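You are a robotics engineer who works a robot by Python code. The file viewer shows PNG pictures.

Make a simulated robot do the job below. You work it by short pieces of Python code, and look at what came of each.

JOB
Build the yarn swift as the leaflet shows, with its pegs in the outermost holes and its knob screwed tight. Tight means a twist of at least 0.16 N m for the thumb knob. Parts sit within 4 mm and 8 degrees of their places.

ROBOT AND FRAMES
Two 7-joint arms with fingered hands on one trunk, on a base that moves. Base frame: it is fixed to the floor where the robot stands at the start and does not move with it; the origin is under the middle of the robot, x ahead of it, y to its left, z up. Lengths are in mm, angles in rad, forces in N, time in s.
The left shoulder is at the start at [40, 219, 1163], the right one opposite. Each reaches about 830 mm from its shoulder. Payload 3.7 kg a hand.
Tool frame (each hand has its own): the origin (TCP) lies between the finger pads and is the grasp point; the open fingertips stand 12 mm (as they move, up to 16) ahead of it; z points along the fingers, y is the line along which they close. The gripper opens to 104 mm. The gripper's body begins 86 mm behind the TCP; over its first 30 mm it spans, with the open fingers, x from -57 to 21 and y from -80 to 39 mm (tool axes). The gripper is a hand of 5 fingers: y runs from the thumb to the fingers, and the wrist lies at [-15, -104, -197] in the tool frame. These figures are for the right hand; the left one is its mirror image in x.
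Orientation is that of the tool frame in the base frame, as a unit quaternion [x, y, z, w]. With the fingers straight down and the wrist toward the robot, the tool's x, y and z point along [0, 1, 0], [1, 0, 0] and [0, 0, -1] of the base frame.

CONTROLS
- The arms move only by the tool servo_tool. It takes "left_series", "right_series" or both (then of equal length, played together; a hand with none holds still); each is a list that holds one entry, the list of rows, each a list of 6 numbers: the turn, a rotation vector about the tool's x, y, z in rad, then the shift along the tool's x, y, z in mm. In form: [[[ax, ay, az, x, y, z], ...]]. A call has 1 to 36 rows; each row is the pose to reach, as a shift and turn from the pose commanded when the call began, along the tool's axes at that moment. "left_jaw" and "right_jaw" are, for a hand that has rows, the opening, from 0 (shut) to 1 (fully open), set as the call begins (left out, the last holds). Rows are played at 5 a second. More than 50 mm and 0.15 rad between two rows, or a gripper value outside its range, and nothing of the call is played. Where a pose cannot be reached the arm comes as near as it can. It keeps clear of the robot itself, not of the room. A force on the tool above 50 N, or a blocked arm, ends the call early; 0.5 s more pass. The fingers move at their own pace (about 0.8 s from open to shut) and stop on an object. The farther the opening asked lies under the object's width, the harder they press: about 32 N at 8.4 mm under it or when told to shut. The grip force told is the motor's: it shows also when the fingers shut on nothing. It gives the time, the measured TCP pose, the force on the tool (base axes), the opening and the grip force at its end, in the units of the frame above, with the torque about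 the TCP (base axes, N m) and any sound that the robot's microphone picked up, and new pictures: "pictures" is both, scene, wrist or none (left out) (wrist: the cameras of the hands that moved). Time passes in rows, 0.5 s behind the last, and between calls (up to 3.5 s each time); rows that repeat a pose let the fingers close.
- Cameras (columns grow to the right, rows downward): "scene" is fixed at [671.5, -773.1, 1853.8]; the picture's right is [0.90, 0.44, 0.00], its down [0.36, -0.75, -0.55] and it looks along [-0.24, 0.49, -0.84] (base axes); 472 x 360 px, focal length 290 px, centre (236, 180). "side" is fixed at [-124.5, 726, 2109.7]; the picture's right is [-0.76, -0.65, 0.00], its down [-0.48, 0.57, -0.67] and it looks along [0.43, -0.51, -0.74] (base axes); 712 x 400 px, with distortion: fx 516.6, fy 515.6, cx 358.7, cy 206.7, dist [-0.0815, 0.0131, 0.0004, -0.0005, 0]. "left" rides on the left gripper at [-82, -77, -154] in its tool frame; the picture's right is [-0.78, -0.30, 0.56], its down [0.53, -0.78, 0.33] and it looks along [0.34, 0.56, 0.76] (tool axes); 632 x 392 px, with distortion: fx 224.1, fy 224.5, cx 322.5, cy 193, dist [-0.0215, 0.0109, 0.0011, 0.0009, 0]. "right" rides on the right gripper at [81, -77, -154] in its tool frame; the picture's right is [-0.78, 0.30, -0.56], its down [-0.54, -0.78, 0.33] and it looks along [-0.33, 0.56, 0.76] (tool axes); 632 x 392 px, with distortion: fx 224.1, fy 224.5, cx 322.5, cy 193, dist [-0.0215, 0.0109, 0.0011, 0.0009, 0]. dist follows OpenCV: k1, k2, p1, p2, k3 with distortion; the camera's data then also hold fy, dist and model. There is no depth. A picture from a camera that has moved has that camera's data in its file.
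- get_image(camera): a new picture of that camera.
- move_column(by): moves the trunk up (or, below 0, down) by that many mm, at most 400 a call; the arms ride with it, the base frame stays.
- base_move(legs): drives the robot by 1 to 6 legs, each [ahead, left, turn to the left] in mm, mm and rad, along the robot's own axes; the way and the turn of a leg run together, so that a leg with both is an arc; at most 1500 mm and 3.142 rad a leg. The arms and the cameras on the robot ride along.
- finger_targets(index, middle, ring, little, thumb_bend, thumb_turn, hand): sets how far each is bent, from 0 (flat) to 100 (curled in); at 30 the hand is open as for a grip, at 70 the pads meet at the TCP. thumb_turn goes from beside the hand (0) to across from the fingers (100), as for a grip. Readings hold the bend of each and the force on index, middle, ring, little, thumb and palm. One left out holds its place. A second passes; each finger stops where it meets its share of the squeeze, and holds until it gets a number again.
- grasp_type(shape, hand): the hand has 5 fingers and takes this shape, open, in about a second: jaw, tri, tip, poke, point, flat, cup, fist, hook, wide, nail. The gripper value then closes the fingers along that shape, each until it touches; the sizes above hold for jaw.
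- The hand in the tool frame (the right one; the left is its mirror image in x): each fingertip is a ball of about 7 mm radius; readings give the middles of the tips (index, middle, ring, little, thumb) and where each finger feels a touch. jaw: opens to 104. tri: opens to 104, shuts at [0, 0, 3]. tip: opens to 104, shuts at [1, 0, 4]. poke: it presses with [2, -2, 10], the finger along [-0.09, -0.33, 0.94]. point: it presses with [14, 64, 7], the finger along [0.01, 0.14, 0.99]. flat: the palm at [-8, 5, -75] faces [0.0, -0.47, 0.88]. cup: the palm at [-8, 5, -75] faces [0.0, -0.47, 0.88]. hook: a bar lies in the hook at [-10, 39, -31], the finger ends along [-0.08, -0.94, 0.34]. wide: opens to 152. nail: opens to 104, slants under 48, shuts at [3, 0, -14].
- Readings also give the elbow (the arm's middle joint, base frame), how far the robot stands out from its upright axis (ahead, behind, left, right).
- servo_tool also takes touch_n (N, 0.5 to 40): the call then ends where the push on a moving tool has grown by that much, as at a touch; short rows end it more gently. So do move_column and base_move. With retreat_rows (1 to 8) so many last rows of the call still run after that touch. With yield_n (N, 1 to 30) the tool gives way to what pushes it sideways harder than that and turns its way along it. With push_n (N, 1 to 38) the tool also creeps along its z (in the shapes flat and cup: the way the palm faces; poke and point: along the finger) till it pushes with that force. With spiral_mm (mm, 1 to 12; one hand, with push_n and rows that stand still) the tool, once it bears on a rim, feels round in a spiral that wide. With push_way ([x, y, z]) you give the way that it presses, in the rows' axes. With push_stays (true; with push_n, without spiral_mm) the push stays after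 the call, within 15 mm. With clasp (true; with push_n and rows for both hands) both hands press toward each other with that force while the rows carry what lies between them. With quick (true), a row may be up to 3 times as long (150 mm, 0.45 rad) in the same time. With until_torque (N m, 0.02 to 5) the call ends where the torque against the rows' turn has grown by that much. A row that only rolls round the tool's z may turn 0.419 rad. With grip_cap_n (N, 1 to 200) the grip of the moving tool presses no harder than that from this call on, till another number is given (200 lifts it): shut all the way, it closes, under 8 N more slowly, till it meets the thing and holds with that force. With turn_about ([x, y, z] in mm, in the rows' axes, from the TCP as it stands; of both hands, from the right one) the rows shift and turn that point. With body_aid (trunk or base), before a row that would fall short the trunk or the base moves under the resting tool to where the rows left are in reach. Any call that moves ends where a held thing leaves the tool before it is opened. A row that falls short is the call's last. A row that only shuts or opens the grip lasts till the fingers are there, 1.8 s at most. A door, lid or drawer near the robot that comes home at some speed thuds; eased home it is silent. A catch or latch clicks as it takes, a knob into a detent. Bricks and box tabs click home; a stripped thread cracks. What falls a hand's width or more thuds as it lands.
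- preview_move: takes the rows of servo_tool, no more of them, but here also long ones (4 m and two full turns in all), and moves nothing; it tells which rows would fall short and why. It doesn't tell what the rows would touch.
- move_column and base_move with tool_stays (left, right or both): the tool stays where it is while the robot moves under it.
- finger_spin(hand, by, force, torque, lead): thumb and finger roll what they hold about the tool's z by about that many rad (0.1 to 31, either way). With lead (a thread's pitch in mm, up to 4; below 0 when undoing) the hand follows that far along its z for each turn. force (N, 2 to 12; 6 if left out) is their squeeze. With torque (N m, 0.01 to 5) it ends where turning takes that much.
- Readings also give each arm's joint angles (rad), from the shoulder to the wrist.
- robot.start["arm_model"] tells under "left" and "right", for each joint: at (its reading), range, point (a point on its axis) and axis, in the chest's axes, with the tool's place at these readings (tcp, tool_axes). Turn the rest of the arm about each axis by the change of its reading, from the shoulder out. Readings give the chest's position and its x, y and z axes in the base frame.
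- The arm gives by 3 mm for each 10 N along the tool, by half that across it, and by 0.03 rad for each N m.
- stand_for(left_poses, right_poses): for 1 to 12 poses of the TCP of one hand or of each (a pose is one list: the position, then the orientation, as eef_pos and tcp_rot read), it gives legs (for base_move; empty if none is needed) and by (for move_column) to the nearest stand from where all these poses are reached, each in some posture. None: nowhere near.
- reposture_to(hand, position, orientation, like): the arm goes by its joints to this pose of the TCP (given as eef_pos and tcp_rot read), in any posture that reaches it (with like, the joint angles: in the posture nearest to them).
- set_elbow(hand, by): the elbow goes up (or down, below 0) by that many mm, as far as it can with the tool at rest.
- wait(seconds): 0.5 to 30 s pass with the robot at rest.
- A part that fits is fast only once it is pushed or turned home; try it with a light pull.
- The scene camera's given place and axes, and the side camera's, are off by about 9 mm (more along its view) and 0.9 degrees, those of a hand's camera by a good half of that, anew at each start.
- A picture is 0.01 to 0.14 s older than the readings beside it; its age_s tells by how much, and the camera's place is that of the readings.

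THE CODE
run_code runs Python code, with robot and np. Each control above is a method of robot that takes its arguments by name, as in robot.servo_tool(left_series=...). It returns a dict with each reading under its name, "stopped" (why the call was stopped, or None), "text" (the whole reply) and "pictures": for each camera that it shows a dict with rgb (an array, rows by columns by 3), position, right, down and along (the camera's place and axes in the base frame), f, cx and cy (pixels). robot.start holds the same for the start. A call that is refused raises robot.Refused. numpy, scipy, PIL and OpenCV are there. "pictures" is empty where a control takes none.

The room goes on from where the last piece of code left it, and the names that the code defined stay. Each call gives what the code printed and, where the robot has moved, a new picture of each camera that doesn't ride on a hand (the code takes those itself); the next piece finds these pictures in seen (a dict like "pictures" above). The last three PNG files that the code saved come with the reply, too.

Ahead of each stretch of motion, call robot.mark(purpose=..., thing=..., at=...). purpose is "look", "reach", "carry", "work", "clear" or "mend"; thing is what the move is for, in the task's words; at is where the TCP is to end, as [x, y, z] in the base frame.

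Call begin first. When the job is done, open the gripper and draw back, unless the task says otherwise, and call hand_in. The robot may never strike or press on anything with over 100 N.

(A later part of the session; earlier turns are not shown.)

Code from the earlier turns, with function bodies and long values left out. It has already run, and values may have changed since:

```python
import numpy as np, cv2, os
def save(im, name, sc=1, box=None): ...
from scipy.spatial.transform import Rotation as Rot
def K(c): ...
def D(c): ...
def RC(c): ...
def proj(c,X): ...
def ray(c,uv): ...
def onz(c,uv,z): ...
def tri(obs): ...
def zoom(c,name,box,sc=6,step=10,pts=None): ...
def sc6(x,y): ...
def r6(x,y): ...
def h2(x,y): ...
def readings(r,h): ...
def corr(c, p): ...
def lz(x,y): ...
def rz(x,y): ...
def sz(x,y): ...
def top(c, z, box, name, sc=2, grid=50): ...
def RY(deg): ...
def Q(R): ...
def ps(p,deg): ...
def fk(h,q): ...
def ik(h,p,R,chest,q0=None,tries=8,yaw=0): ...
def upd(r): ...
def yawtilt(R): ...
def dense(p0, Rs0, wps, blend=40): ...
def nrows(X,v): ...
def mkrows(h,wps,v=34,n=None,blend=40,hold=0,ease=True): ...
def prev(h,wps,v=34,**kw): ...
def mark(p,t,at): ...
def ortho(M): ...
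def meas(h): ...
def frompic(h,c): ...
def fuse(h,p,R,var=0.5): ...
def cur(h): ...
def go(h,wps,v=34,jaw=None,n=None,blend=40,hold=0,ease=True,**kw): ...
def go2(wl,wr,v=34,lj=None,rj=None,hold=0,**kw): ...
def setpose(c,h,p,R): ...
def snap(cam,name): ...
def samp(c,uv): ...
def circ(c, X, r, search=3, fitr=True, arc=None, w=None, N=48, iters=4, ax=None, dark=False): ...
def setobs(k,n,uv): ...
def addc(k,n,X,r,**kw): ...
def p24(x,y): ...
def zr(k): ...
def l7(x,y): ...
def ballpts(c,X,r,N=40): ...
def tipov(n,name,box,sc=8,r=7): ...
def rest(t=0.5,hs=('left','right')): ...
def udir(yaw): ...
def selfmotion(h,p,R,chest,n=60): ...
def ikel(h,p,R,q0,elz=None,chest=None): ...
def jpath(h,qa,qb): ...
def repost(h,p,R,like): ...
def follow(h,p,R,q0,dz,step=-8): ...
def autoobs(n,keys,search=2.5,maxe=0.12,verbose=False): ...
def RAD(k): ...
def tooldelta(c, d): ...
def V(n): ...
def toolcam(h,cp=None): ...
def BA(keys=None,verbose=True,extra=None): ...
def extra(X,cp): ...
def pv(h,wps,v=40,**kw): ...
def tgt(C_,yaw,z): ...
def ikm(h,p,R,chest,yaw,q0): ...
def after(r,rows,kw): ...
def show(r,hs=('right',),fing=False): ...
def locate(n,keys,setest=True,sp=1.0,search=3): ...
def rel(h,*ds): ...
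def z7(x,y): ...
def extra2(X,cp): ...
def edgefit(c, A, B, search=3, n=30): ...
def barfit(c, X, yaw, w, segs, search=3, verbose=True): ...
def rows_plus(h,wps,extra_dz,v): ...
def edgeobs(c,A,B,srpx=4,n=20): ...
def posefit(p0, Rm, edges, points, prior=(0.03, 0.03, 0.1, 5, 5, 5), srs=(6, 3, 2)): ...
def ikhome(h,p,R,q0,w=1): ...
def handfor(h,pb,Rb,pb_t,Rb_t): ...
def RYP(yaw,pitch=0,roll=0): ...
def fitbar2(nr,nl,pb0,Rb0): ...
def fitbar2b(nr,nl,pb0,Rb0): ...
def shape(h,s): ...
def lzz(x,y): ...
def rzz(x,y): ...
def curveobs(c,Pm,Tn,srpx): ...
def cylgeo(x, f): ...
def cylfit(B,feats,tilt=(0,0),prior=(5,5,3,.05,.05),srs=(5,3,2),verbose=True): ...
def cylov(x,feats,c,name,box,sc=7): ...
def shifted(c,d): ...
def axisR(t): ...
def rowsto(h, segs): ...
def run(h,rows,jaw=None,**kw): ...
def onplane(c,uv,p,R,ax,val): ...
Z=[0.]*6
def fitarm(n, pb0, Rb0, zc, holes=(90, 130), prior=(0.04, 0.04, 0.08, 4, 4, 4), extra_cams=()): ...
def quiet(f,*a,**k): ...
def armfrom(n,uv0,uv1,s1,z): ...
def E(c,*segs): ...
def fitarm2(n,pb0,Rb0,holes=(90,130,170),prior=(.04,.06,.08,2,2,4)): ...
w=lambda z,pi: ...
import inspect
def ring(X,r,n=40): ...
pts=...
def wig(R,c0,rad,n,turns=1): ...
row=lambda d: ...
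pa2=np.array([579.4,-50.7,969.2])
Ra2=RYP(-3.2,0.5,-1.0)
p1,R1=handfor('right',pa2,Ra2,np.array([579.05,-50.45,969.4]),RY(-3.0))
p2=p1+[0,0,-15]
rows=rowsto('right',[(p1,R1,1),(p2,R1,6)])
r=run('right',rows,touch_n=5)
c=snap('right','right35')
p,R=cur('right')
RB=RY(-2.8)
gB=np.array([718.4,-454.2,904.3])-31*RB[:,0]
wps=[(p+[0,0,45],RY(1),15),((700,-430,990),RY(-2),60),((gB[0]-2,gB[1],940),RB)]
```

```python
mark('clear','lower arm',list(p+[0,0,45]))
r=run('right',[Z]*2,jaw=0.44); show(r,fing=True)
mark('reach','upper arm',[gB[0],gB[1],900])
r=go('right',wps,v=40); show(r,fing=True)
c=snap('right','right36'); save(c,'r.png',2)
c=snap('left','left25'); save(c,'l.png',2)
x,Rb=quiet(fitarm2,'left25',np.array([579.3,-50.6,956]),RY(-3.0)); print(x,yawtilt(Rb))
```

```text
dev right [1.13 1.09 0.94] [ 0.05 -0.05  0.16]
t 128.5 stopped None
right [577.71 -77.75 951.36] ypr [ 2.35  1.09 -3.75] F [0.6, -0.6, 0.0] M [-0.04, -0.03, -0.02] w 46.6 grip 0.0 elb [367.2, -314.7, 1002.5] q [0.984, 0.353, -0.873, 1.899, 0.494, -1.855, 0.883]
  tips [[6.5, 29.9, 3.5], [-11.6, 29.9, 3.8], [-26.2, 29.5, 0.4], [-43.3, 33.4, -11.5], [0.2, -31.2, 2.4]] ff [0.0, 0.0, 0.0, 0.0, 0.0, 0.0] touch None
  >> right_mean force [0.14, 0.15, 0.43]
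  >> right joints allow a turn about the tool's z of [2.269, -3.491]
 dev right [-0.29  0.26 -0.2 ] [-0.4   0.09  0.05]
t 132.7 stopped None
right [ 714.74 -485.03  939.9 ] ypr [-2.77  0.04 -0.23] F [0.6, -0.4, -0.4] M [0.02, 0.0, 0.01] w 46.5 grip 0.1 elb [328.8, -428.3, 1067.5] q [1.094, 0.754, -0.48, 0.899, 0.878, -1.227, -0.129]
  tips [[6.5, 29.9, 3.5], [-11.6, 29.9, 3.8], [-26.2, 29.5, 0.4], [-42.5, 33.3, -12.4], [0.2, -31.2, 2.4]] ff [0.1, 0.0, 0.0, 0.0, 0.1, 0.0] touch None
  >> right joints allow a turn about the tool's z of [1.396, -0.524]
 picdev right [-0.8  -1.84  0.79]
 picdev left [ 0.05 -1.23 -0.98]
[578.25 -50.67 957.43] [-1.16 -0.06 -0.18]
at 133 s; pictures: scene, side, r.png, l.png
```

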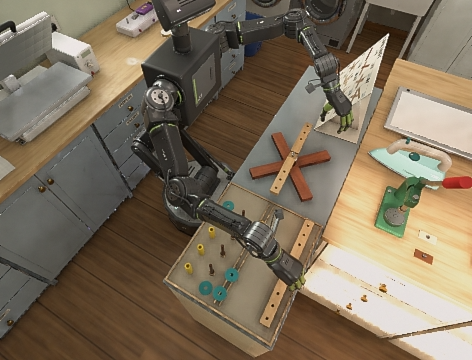

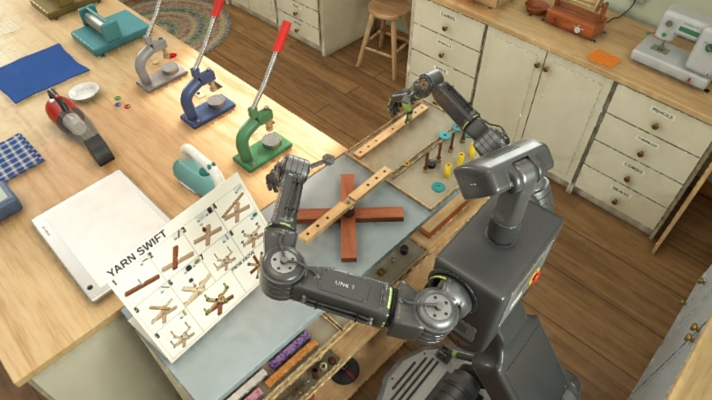

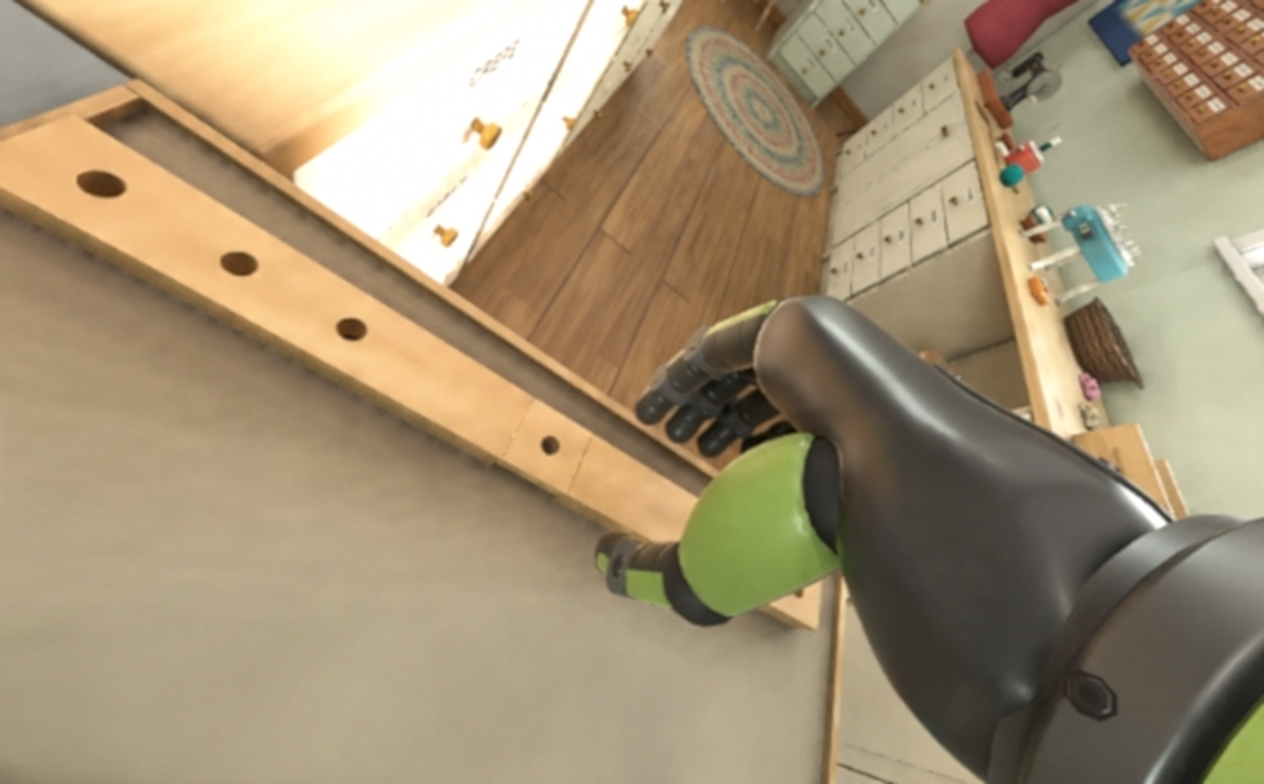

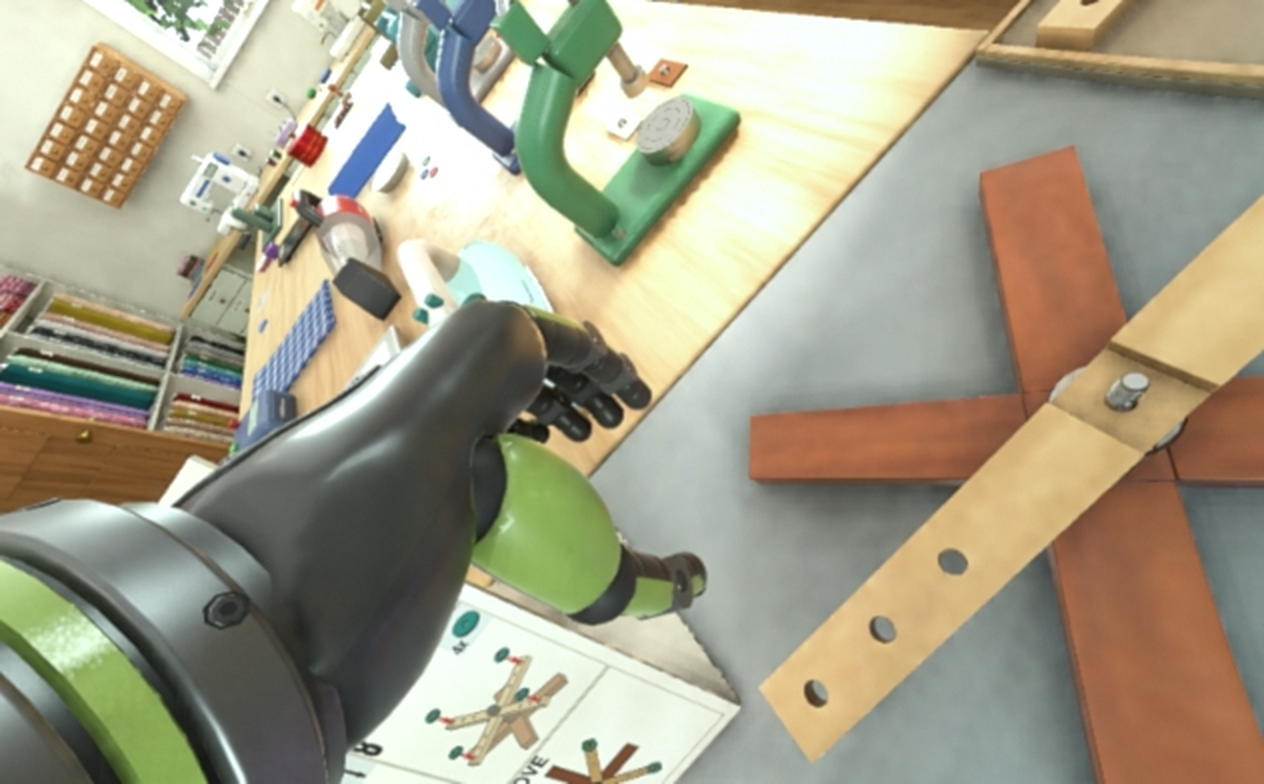

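```python
xB,RBb=fitarm('right36',np.array([718.4,-454.2,904.3]),RY(-2.8),0,holes=(90,130,170),prior=(.01,.01,.05,4,4,1))
print(xB,yawtilt(RBb))
top(V('right36'),895,(680,780,-520,-400),'z1.png',8,10)
print(meas('right')[0],cur('right')[0])
```

```text
e [20. 16.  0.] [140.  16.   0.] 20 -0.04 0.04
  e [ 20. -16.   0.] [140. -16.   0.] 20 0.03 0.06
  p (0, 0, 0) [-0.    0.01]
  p (90, 0, 0) [-0.01  0.  ]
  p (130, 0, 0) [ 0.03 -0.03]
  p (170, 0, 0) [-0.01  0.02]
[ 720.86 -454.2   905.57] [-2.63 -0.06  0.12]
[ 714.6 -484.9  939.8] [ 714.47 -485.65  940.16]
at 133 s; pictures: z1.png
```

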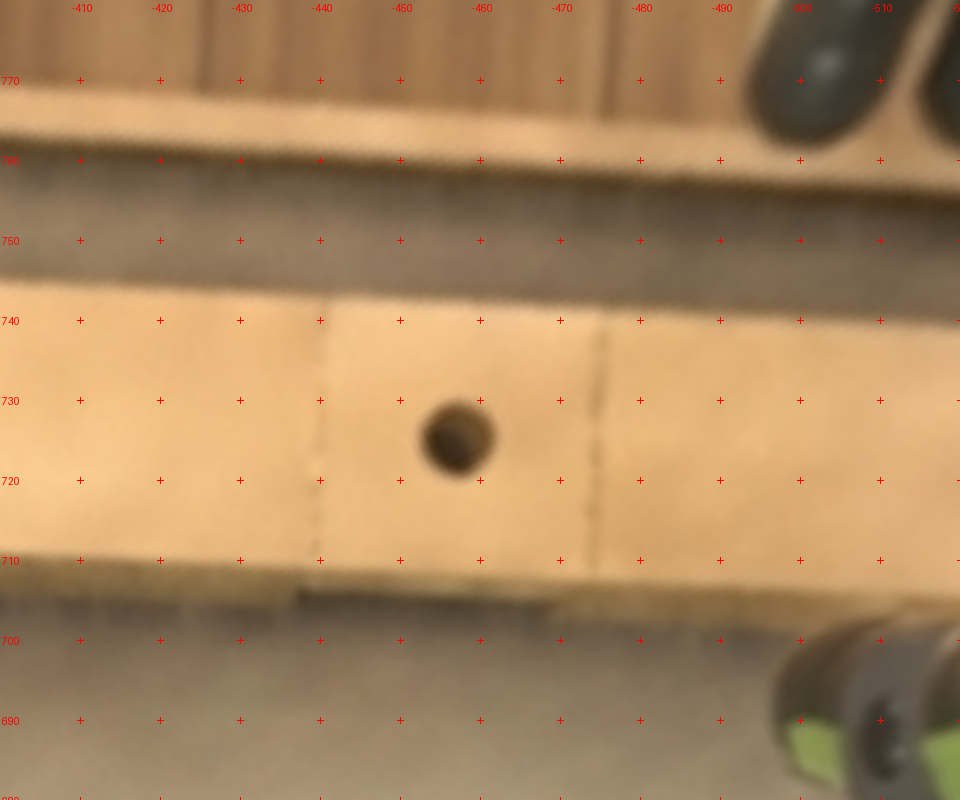

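```python
RB=RY(-2.6); gB=xB-31*RB[:,0]; gB[2]=900.6
mark('reach','upper arm',list(gB))
r=go('right',[(gB+[-2,0,22],RB,8),(gB+[-2,0,0],RB)],v=14,touch_n=4); show(r,fing=True)
if not r['stopped']:
    rows=rowsto('right',[(gB,RB,2)]); r=run('right',rows+[rows[-1]]*2,jaw=0.0); show(r,fing=True)
c=snap('right','right37'); save(c,'r.png',2)
xB2,RB2=fitarm('right37',xB,RBb,0,holes=(90,130,170),prior=(.03,.03,.08,4,4,2)); print(xB2,yawtilt(RB2))
p,R=cur('right'); print(R.T@(xB2-p))
```

```text
dev right [-2.26  0.97 -0.5 ] [-0.09 -0.24 -0.08]
t 135.0 stopped None
right [ 716.83 -484.9   900.46] ypr [-2.63 -0.09 -0.03] F [0.2, -0.2, -0.8] M [0.05, -0.01, 0.01] w 46.5 grip 0.1 elb [324.6, -426.3, 1052.8] q [1.033, 0.733, -0.469, 0.857, 0.883, -1.14, -0.152]
  tips [[6.5, 29.9, 3.5], [-11.6, 29.9, 3.8], [-26.2, 29.5, 0.4], [-42.5, 33.3, -12.4], [0.2, -31.2, 2.4]] ff [0.0, 0.0, 0.0, 0.0, 0.1, 0.0] touch None
  >> right joints allow a turn about the tool's z of [1.396, -0.349]
 dev right [ 0.24 -0.23 -1.1 ] [-0.17 -0.16 -0.08]
t 136.3 stopped None
right [ 719.51 -485.22  900.35] ypr [-2.62 -0.05 -0.05] F [0.3, 0.5, 0.9] M [0.0, -0.02, 0.02] w 26.8 grip 31.9 elb [329.8, -423.2, 1054.6] q [1.045, 0.724, -0.473, 0.836, 0.88, -1.138, -0.162]
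  tips [[5.7, 17.6, 3.4], [-10.8, 18.9, 3.4], [-28.1, 18.3, 1.3], [-43.2, 16.7, -12.3], [0.6, -23.4, 3.2]] ff [8.8, 4.0, 2.7, 0.1, 16.0, 0.0] touch [[5.9, 13.6, 4.5], [-11.1, 13.8, 3.8], [-27.8, 13.1, 1.6], None, [-0.2, -17.7, 3.2]]
  >> right_mean force [0.5, 0.02, 0.31]
  >> right joints allow a turn about the tool's z of [1.396, -0.349]
 picdev right [-0.43 -0.11  0.89]
  e [20. 16.  0.] [140.  16.   0.] 20 0.03 0.04
  e [ 20. -16.   0.] [140. -16.   0.] 20 0.03 0.05
  p (0, 0, 0) [-0.01  0.02]
  p (90, 0, 0) [-0.01 -0.  ]
  p (130, 0, 0) [ 0.01 -0.  ]
  p (170, 0, 0) [-0.01  0.01]
[ 718.41 -454.79  904.64] [-3.92 -0.02  0.04]
[30.37 -2.41 -4.15]
at 136 s; pictures: scene, side, r.png
```

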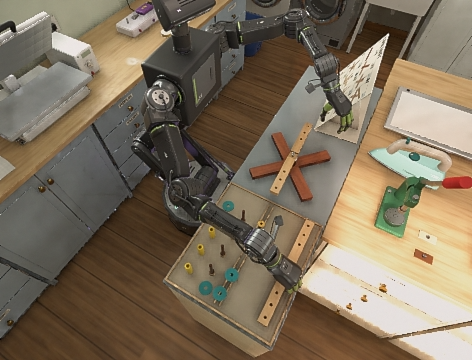

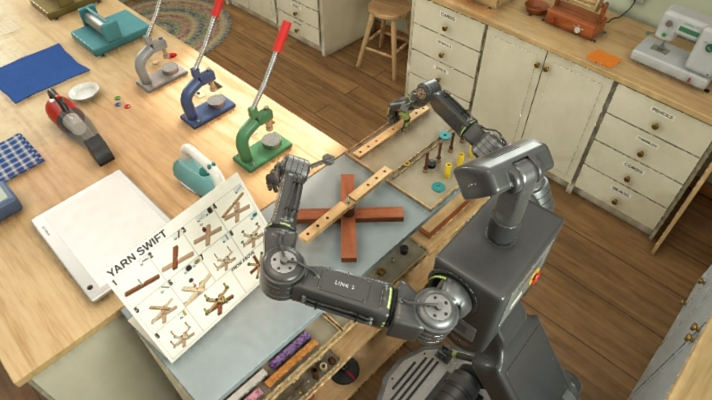

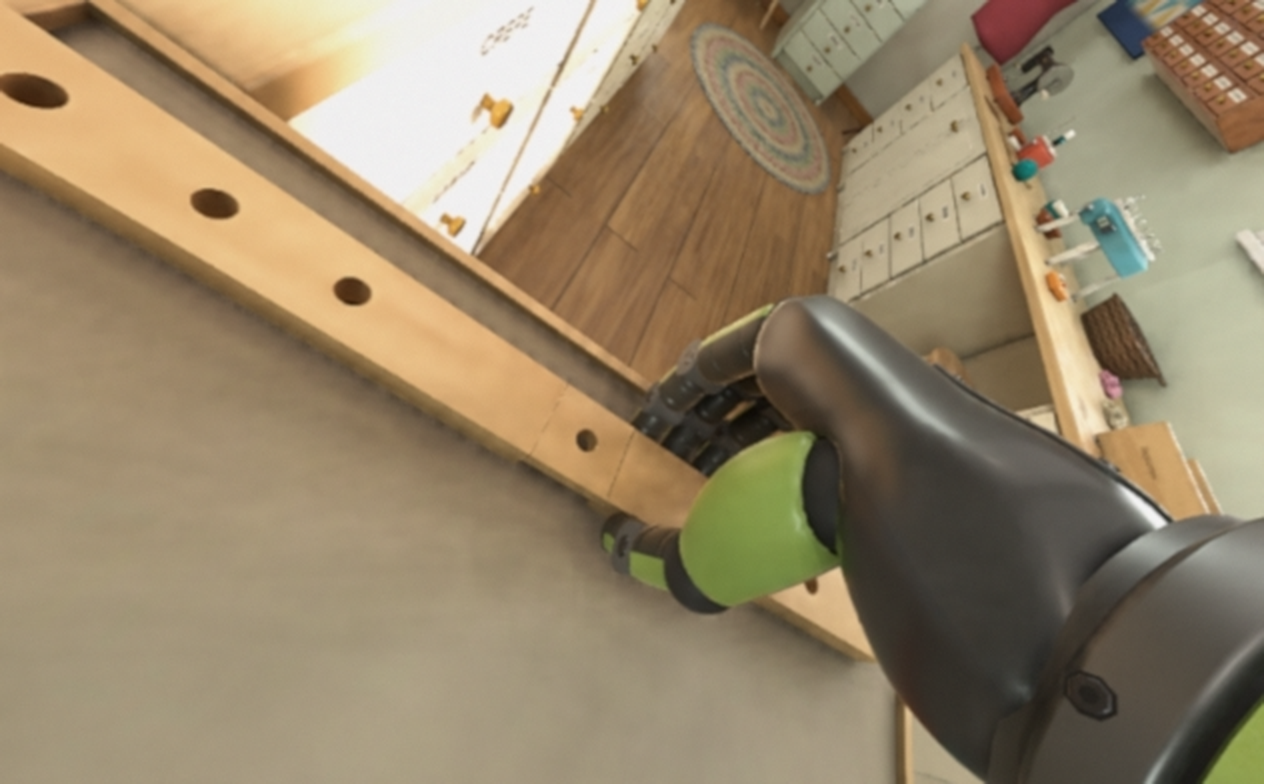

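```python
cl=V('left25')
print('press base corners',[onz(cl,np.array(uv)/2,882) for uv in ((578,235),(618,263),(740,118),(700,97))])
p,R=cur('right')
holeT=R.T@(xB2-p); Rrel=R.T@RB2
RBt=RY(88.8)
pt,Rt=handfor('right',xB2,RB2,np.array([579,-50.5,996.]),RBt); print(pt,yawtilt(Rt))
wps=[(p+[0,0,50],R,20),(p+[-25,40,105],RY(5),50),((630,-220,1008),RY(75),60),(pt+[0,0,10],Rt,10),(pt,Rt)]
print(rows_plus('right',wps,40,36))
rows=np.array(mkrows('right',wps,36))
for rw in rows[::2]:
    Rk=R@Rot.from_rotvec(rw[:3]).as_matrix(); pk=p+R@rw[3:]; ck=pk+Rk@holeT; ax=(Rk@Rrel)[:,0]
    print(ck.round(0),round(yawtilt(Rk)[0]),(ck+190*ax).round(0),(ck-190*ax).round(0))
```

```text
press base corners [array([1058.75,   17.71,  882.  ]), array([964.68,  16.42, 882.  ]), array([ 954.78, -173.  ,  882.  ]), array([1033.31, -185.97,  882.  ])]
[609.37 -48.04 991.89] [90.1  -0.02 -0.08]
('every row is in reach', 23)
[ 718. -455.  913.] -3 [ 731. -265.  913.] [ 705. -644.  913.]
[ 714. -449.  962.] -2 [ 723. -259.  962.] [ 705. -639.  961.]
[ 690. -413. 1003.] 6 [ 673. -224. 1003.] [ 706. -602. 1003.]
[ 670. -374. 1010.] 18 [ 614. -192. 1010.] [ 726. -555. 1010.]
[ 653. -337. 1011.] 31 [ 559. -172. 1011.] [ 747. -502. 1010.]
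[ 636. -301. 1011.] 44 [ 508. -160. 1011.] [ 764. -441. 1011.]
[ 621. -266. 1011.] 56 [ 465. -156. 1012.] [ 776. -375. 1011.]
[ 607. -230. 1012.] 68 [ 432. -157. 1012.] [ 782. -304. 1012.]
[ 596. -181. 1011.] 78 [ 411. -136. 1011.] [ 781. -225. 1011.]
[ 588. -120. 1009.] 84 [ 399.  -95. 1009.] [ 776. -145. 1008.]
[ 581.  -64. 1007.] 89 [ 391.  -56. 1007.] [ 771.  -72. 1006.]
[579. -50. 996.] 90 [389. -47. 996.] [769. -54. 996.]
at 136 s; pictures: scene, side
```

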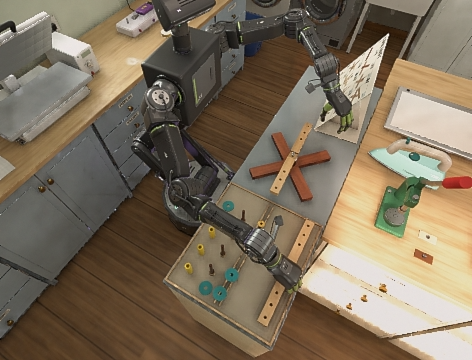

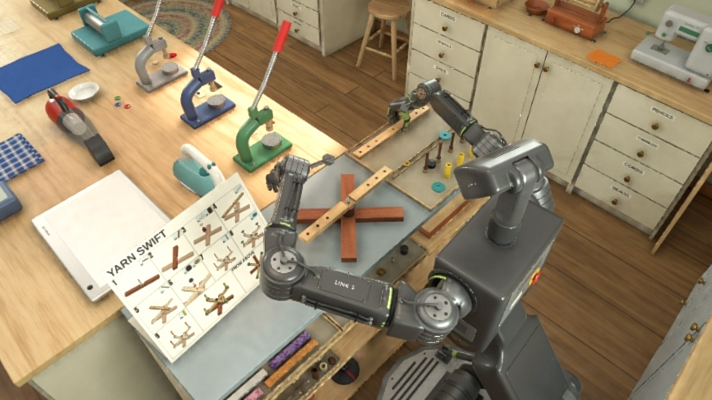

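```python
mark('carry','upper arm',[pt[0],pt[1],952])
r=go('right',wps,v=36); show(r,fing=True)
c=snap('right','right38'); save(c,'r.png',2)
c=snap('left','left26'); save(c,'l.png',2)
p,R=cur('right')
xB3,RB3=fitarm('right38',p+R@holeT,R@Rrel,0,holes=(90,130,170),prior=(.05,.08,.12,4,4,4)); print(xB3,yawtilt(RB3),R.T@(xB3-p))
```

```text
dev right [1.03 0.54 0.81] [-0.02  0.2  -0.1 ]
t 141.9 stopped None
right [609.89 -47.77 992.3 ] ypr [90.04 -0.01  0.03] F [0.5, 0.0, -0.7] M [0.0, 0.02, -0.02] w 20.0 grip 31.7 elb [400.6, -284.5, 1055.8] q [1.168, 0.255, -0.663, 1.257, 1.37, -1.686, -0.791]
  tips [[6.4, 19.6, 3.9], [-11.3, 19.1, 3.5], [-27.8, 17.6, -0.2], [-43.3, 14.2, -11.6], [-0.5, -20.9, 3.0]] ff [16.5, 9.3, 6.0, 0.0, 31.7, 0.0] touch [[5.7, 15.3, 3.6], [-11.1, 13.5, 4.3], [-26.9, 13.9, -0.1], None, [-0.2, -17.1, 2.8]]
  >> right joints allow a turn about the tool's z of [3.665, -0.873]
 picdev right [ 0.73 -1.54  1.56]
 picdev left [ 0.61  0.59 -0.68]
  e [20. 16.  0.] [140.  16.   0.] 20 -0.07 0.08
  e [ 20. -16.   0.] [140. -16.   0.] 20 -0.11 0.11
  p (0, 0, 0) [ 0.03 -0.07]
  p (90, 0, 0) [-0.02  0.03]
  p (130, 0, 0) [ 0.02 -0.02]
  p (170, 0, 0) [ 0.02 -0.03]
[579.74 -47.84 995.71] [86.6   1.3  -1.99] [30.4   0.43 -2.88]
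at 142 s; pictures: scene, side, r.png, l.png
```

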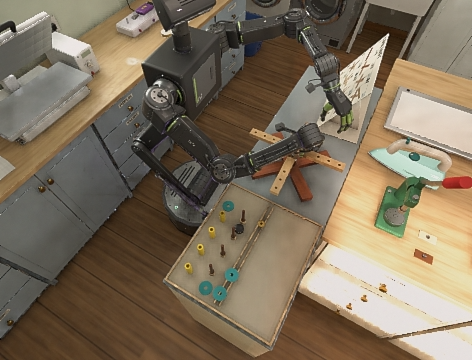

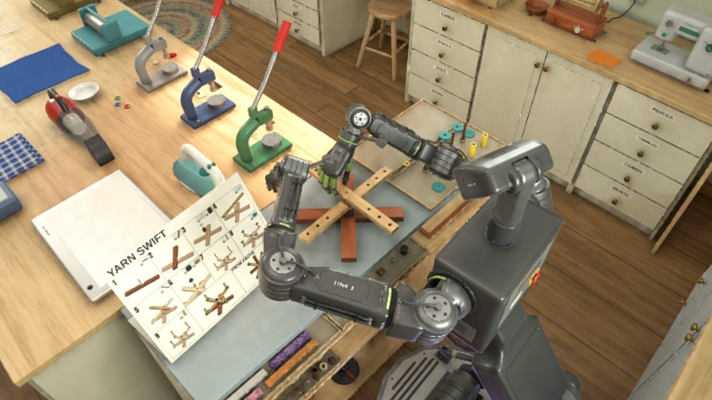

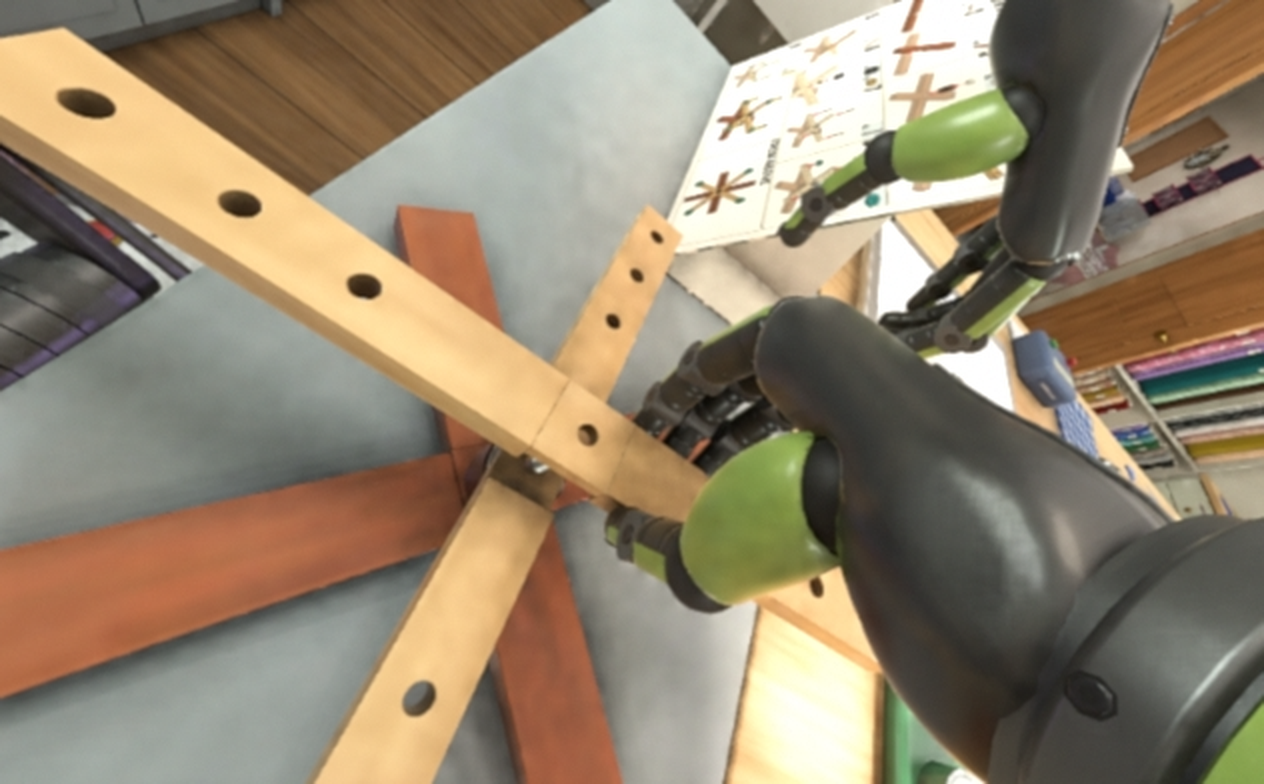

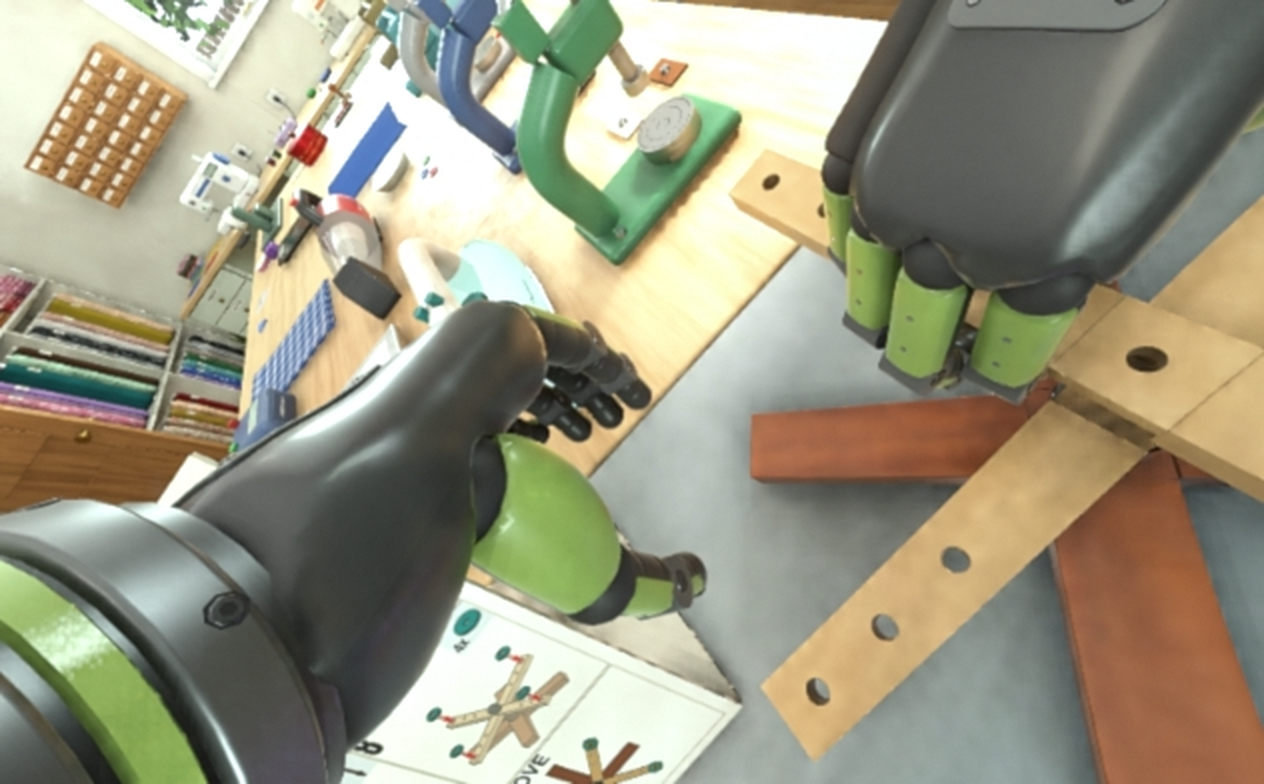

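```python
def fitbar(c,x,Rb,holes,edges,prior,verbose=True,rr=4.75):
    for it in range(3):
        pts=[]
        for s in holes:
            r0=rr if s else 4.4
            X,r2,e=circ(c,x+Rb@[s,0,0],r0,search=4 if it<1 else 2,ax=(Rb[:,0],Rb[:,1]))
            if e<0.25 and abs(r2-r0)<.7: pts.append((c,(s,0,0),proj(c,X)[0],.2))
            elif it==2 and verbose: print('  skip',s,r2,e)
        ed=[(c,a,b) for a,b in edges]
        x,Rb=(posefit if it==2 and verbose else lambda *a,**k:quiet(posefit,*a,**k))(x,Rb,ed,pts,prior=prior,srs=(3,2))
    return x,Rb
cr=V('right38'); cl=V('left26')
xAr,RAr=fitbar(cr,np.array([579,-50.5,956.3]),RY(-1.3),(90,130,170,-90),[((-25,16,0),(-110,16,0)),((-25,-16,0),(-110,-16,0)),((70,16,0),(180,16,0)),((70,-16,0),(180,-16,0))],(.005,.005,.03,3,3,.5))
print('A right',xAr,yawtilt(RAr))
xAl,RAl=fitbar(cl,np.array([579,-50.5,956.3]),RY(-1.3),(90,130,170),[((25,16,0),(180,16,0)),((25,-16,0),(180,-16,0))],(.005,.005,.03,3,3,.5))
print('A left',xAl,yawtilt(RAl))
X,r_,e=circ(cl,xB3,4.4,search=3,dark=True); print('B hole left',X,r_,e)
X170,r_,e=circ(cl,xB3+RB3@[-170,0,0],4.75,search=4,dark=True); print(X170,r_,e,xB3+RB3@[-170,0,0])
```

```text
e [-25.  16.   0.] [-110.   16.    0.] 19 0.07 0.09
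  e [-25. -16.   0.] [-110.  -16.    0.] 20 0.03 0.05
  e [70. 16.  0.] [180.  16.   0.] 20 -0.05 0.09
  e [ 70. -16.   0.] [180. -16.   0.] 20 0.16 0.25
  p (90, 0, 0) [-0.03 -0.06]
  p (130, 0, 0) [-0.05  0.05]
  p (170, 0, 0) [-0.07 -0.12]
  p (-90, 0, 0) [0.06 0.03]
A right [577.79 -51.85 957.07] [-1.27 -0.09  0.11]
  e [25. 16.  0.] [180.  16.   0.] 20 -0.07 0.08
  e [ 25. -16.   0.] [180. -16.   0.] 20 0.02 0.09
  p (90, 0, 0) [-0.12 -0.04]
  p (130, 0, 0) [0.11 0.  ]
  p (170, 0, 0) [-0.06 -0.02]
A left [578.11 -52.02 956.71] [-1.2  -0.02  0.19]
B hole left [580.02 -47.54 995.71] 4.3698177804385985 0.022232719770018623
[ 749.78  -57.23 1001.61] 4.782930753931912 0.1044801983912577 [ 749.34  -57.78 1001.61]
at 142 s; pictures: none, as the robot has not moved
```

```python
c=V('left25'); xA25,RA25=fitbar(c,np.array([579,-50.5,956.3]),RY(-1.3),(90,130,170),[((25,16,0),(180,16,0)),((25,-16,0),(180,-16,0))],(.005,.005,.03,3,3,.5),verbose=False)
d=np.array([579.1,-50.4])-c['position'][:2]; a=np.degrees(np.arctan2(d[1],d[0]))
X,r_,e=circ(c,(579.1,-51,xA25[2]+14.7),4.0,search=2,fitr=False,arc=[(a-80,a+80)]); print(xA25,X,e)
off=np.clip((X-xA25)[:2],-.3,.3)
tgt=np.r_[xB3[:2]+[-1.9,-4.2]+off*0.7,987.]
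p1,R1=handfor('right',xB3,RB3,tgt,RY(88.75))
print(p1,yawtilt(R1))
rows=rowsto('right',[(p1,R1,3),(p1+[0,0,-32],R1,10)])
r=run('right',rows,touch_n=4); show(r,fing=True)
c=snap('right','right39'); save(c,'r.png',2)
c=snap('left','left27'); save(c,'l.png',2)
```

```text
[578.27 -50.67 956.56] [578.73 -49.25 971.26] 0.2898470591407389
[608.32 -51.06 983.09] [92.09 -1.43  1.94]
 dev right [0.18 0.56 0.04] [ 0.21 -0.13  0.06]
t 144.0 stopped stopped in row 8 (right hand): the force on the tool changed by as much as was asked; the commanded pose now lies on the row's line, as far along as the tool got
right [608.4  -50.83 976.18] ypr [92.11 -1.51  1.89] F [0.5, -0.1, 0.3] M [0.0, 0.01, 0.03] w 20.3 grip 31.7 elb [398.1, -289.8, 1046.1] q [1.138, 0.255, -0.653, 1.215, 1.398, -1.688, -0.859]
  tips [[5.2, 18.3, 4.2], [-11.0, 18.1, 4.3], [-27.3, 19.1, 0.1], [-42.7, 15.3, -12.9], [-1.8, -22.1, 3.7]] ff [17.9, 8.1, 4.2, 0.0, 30.3, 0.0] touch [[5.2, 14.4, 4.0], [-12.2, 14.6, 3.9], [-26.7, 13.2, -0.1], None, [-1.3, -17.7, 2.8]]
  >> right joints allow a turn about the tool's z of [3.665, -0.873]
 picdev right [ 0.8  -2.63  0.05]
 picdev left [ 0.53  0.33 -0.74]
at 144 s; pictures: scene, side, r.png, l.png
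```

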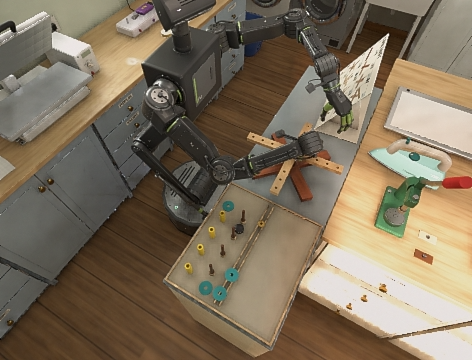

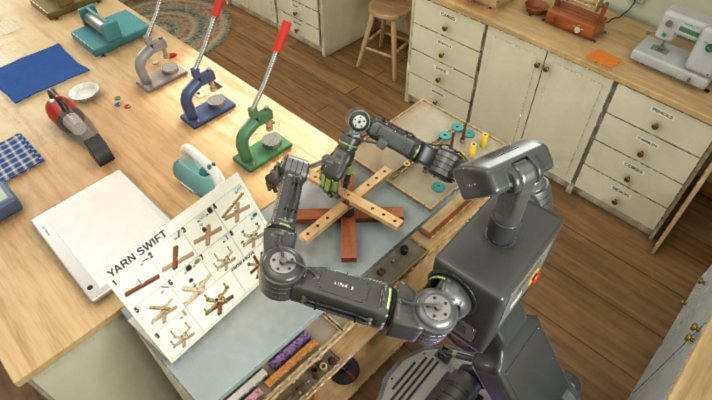

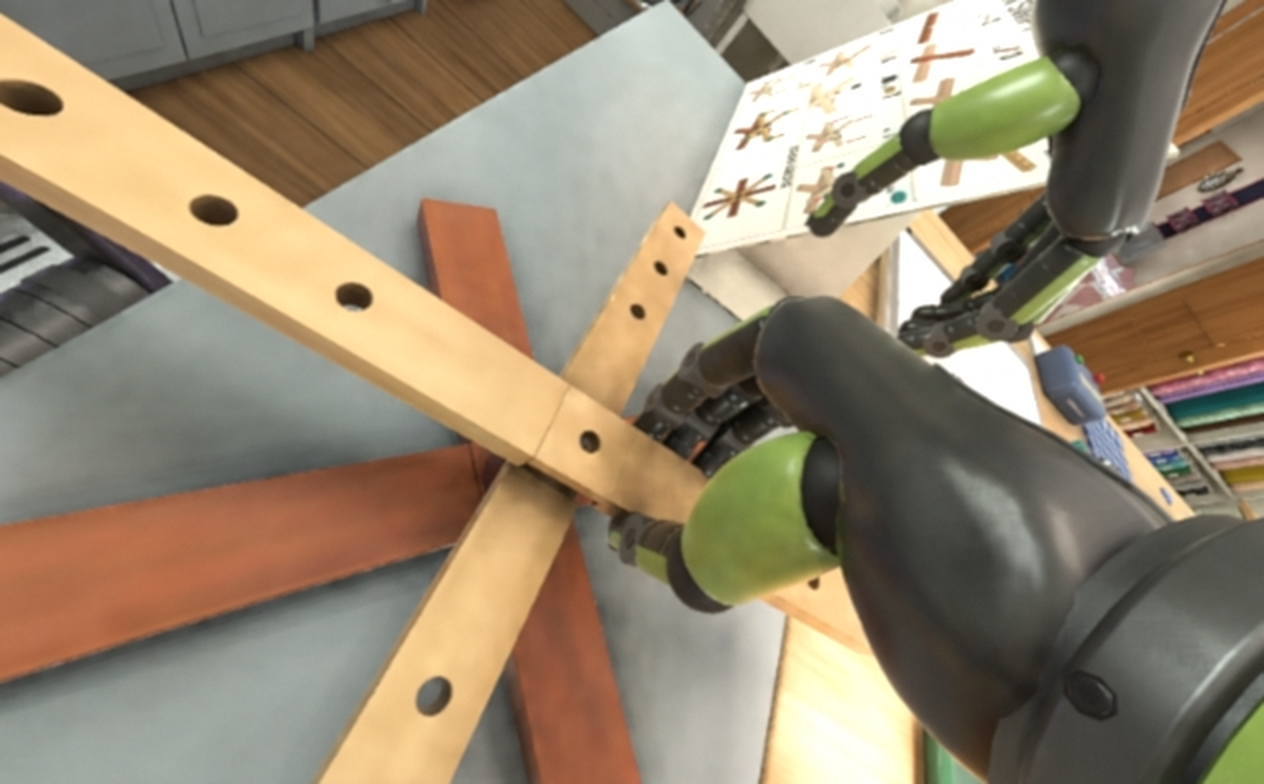

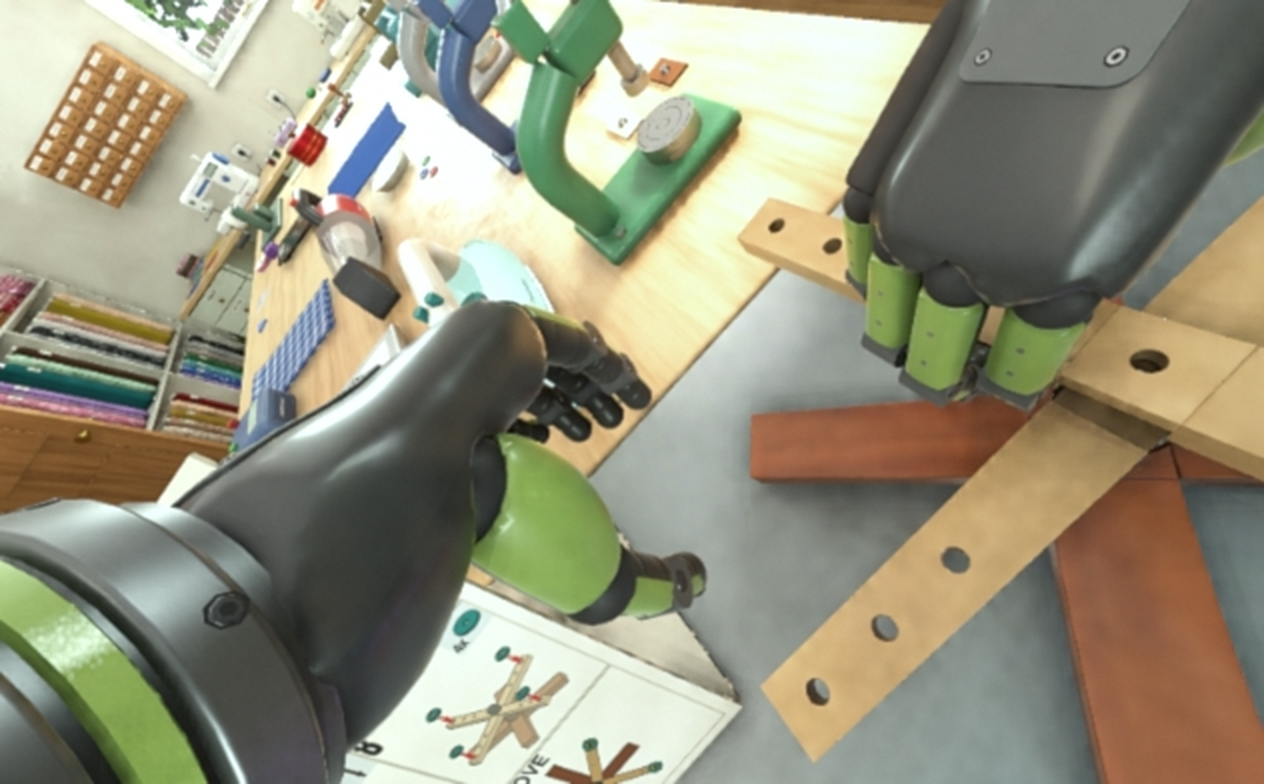

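```python
cr=V('right39'); cl=V('left27')
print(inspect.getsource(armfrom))
x0,R0=armfrom('right39',np.array([589.5,441])/2,np.array([213,210])/2,130,981)
print(x0,yawtilt(R0))
p,R=cur('right')
pts=[(cr,(0,0,0),np.array([589.5,441])/2,.5),(cr,(90,0,0),np.array([353.5,296.5])/2,.5),(cr,(130,0,0),np.array([213,210])/2,.5),(cr,(170,0,0),np.array([30,98])/2,.5)]
x0,R0=quiet(posefit,np.array([578,-52,981.]),RY(91),[],pts,prior=(.05,.1,.1,4,4,2),srs=(3,))
xB4,RB4=fitbar(cr,x0,R0,(0,90,130,170),[((20,16,0),(140,16,0)),((20,-16,0),(140,-16,0))],(.05,.08,.1,3,3,3)); print('B',xB4,yawtilt(RB4),R.T@(xB4-p))
Aed=[((-35,16,0),(-110,16,0)),((-35,-16,0),(-110,-16,0)),((70,16,0),(180,16,0)),((70,-16,0),(180,-16,0))]
xAr,RAr=fitbar(cr,np.array([578,-52.5,956.3]),RY(-1.3),(90,130,170,-90),Aed,(.005,.005,.03,3,3,.5),False); print('A right',xAr,yawtilt(RAr))
Aedl=[((35,16,0),(180,16,0)),((35,-16,0),(180,-16,0))]
xAl,RAl=fitbar(cl,np.array([578,-51.5,956.3]),RY(-1.3),(90,130,170),Aedl,(.005,.005,.03,3,3,.5),False); print('A left',xAl,yawtilt(RAl))
X,r_,e=circ(cl,xB4,4.4,search=3,dark=True); print('B hole left',X,r_,e)
zoom(cl,'z1.png',(545,155,605,205),12); zoom(cr,'z2.png',(245,180,325,260),10)
```

```text
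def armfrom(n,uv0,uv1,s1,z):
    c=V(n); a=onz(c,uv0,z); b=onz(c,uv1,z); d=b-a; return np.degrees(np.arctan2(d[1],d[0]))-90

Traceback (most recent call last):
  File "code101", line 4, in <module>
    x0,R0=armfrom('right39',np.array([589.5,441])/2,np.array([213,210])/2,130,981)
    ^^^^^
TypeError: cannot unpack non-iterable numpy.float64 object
at 144 s; pictures: none, as the robot has not moved
```

```python
p,R=cur('right')
pts=[(cr,(0,0,0),np.array([589.5,441])/2,.5),(cr,(90,0,0),np.array([353.5,296.5])/2,.5),(cr,(130,0,0),np.array([213,210])/2,.5),(cr,(170,0,0),np.array([30,98])/2,.5)]
x0,R0=quiet(posefit,np.array([578,-52,981.]),RY(91),[],pts,prior=(.05,.1,.1,4,4,2),srs=(3,))
xB4,RB4=fitbar(cr,x0,R0,(0,90,130,170),[((20,16,0),(140,16,0)),((20,-16,0),(140,-16,0))],(.05,.08,.1,3,3,3)); print('B',xB4,yawtilt(RB4),R.T@(xB4-p))
Aed=[((-35,16,0),(-110,16,0)),((-35,-16,0),(-110,-16,0)),((70,16,0),(180,16,0)),((70,-16,0),(180,-16,0))]
xAr,RAr=fitbar(cr,np.array([578,-52.5,956.3]),RY(-1.3),(90,130,170,-90),Aed,(.005,.005,.03,3,3,.5),False); print('A right',xAr,yawtilt(RAr))
Aedl=[((35,16,0),(180,16,0)),((35,-16,0),(180,-16,0))]
xAl,RAl=fitbar(cl,np.array([578,-51.5,956.3]),RY(-1.3),(90,130,170),Aedl,(.005,.005,.03,3,3,.5),False); print('A left',xAl,yawtilt(RAl))
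X,r_,e=circ(cl,xB4,4.4,search=3,dark=True); print('B hole left',X,r_,e)
zoom(cl,'z1.png',(545,155,605,205),12); zoom(cr,'z2.png',(245,180,325,260),10)
```

```text
e [20. 16.  0.] [140.  16.   0.] 20 -0.04 0.05
  e [ 20. -16.   0.] [140. -16.   0.] 20 -0.04 0.04
  p (0, 0, 0) [ 0.01 -0.04]
  p (90, 0, 0) [0.03 0.04]
  p (130, 0, 0) [-0.03 -0.06]
  p (170, 0, 0) [ 0.02 -0.01]
B [579.94 -54.9  981.15] [0.16 0.36 1.13] [28.94 -2.1  -4.08]
A right [577.56 -55.11 955.87] [-1.48 -0.18 -0.17]
A left [578.   -51.56 956.27] [-1.32  0.01  0.02]
B hole left [579.83 -54.09 981.15] 4.295289311965171 0.05968658235298201
at 144 s; pictures: z1.png, z2.png
```

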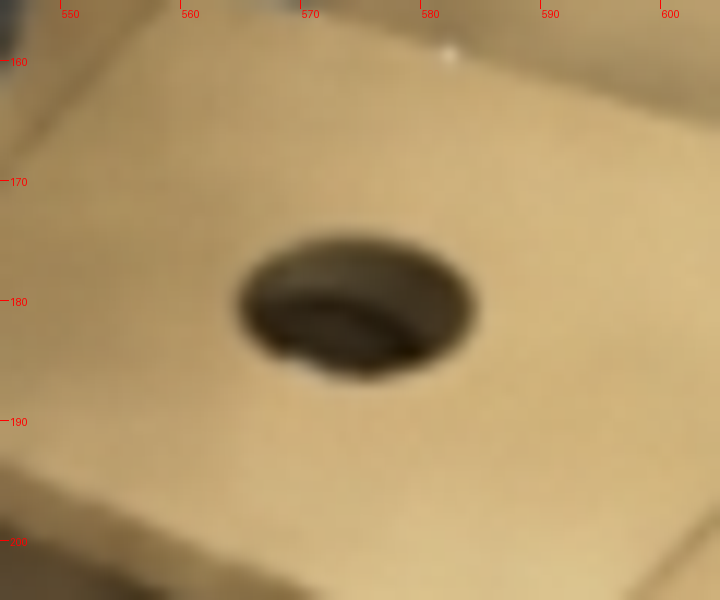

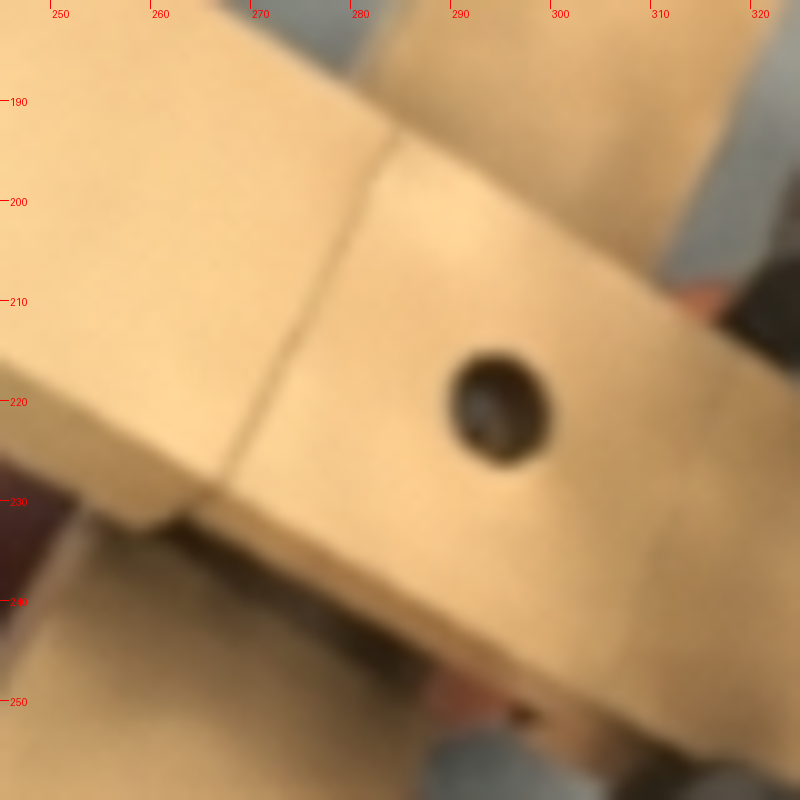

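```python
R0=np.array([[0,1.,0],[1,0,0],[0,0,-1]])
print(yawtilt(cur('right')[1]), yawtilt(RB4))
# which globals do my helpers use?
import types
used=set()
for k,f in list(globals().items()):
    if isinstance(f,types.FunctionType):
        def names(co):
            s=set(co.co_names)
            for cc in co.co_consts:
                if isinstance(cc,types.CodeType): s|=names(cc)
            return s
        used|={n for n in names(f.__code__) if n in globals() and not isinstance(globals()[n],(types.FunctionType,types.ModuleType))}
print(sorted(used))
xAr,RAr=fitbar(cr,np.array([578,-52.5,956.3]),RY(-1.3),(90,130,170,-90),Aed,(.005,.005,.03,3,3,.5)); print('A right',xAr,yawtilt(RAr))
xAl,RAl=fitbar(cl,np.array([578,-51.5,956.3]),RY(-1.3),(90,130,170),Aedl,(.005,.005,.03,3,3,.5)); print('A left',xAl,yawtilt(RAl))
```

```text
[92.14 -1.52  1.87] [91.89 -1.15  2.19]
['AM', 'CH', 'CORR', 'DV', 'EST', 'LOG', 'MP', 'MR', 'OBS', 'PT', 'R', 'R0', 'ROUGH', 'Raa', 'Rot', 'SKIP', 'ST', 'T', 'TOOLOBS', 'VIEW', 'ZR', 'full', 'lastraw', 'pa', 'r_', 'robot', 'ub', 'x']
  e [-35.  16.   0.] [-110.   16.    0.] 18 0.04 0.07
  e [-35. -16.   0.] [-110.  -16.    0.] 20 0.02 0.05
  e [70. 16.  0.] [180.  16.   0.] 20 -0.05 0.12
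  e [ 70. -16.   0.] [180. -16.   0.] 20 0.34 0.43
  p (90, 0, 0) [-0.06 -0.02]
  p (130, 0, 0) [-0.04 -0.01]
  p (170, 0, 0) [-0.   -0.03]
  p (-90, 0, 0) [0.03 0.02]
A right [578.19 -52.25 958.13] [-1.33 -0.07 -0.06]
  e [35. 16.  0.] [180.  16.   0.] 20 -0.11 0.11
  e [ 35. -16.   0.] [180. -16.   0.] 20 -0.01 0.09
  p (90, 0, 0) [-0.14 -0.02]
  p (130, 0, 0) [ 0.09 -0.1 ]
  p (170, 0, 0) [-0.04  0.04]
A left [578.05 -51.85 956.74] [-1.22 -0.02  0.17]
at 144 s; pictures: none, as the robot has not moved
```

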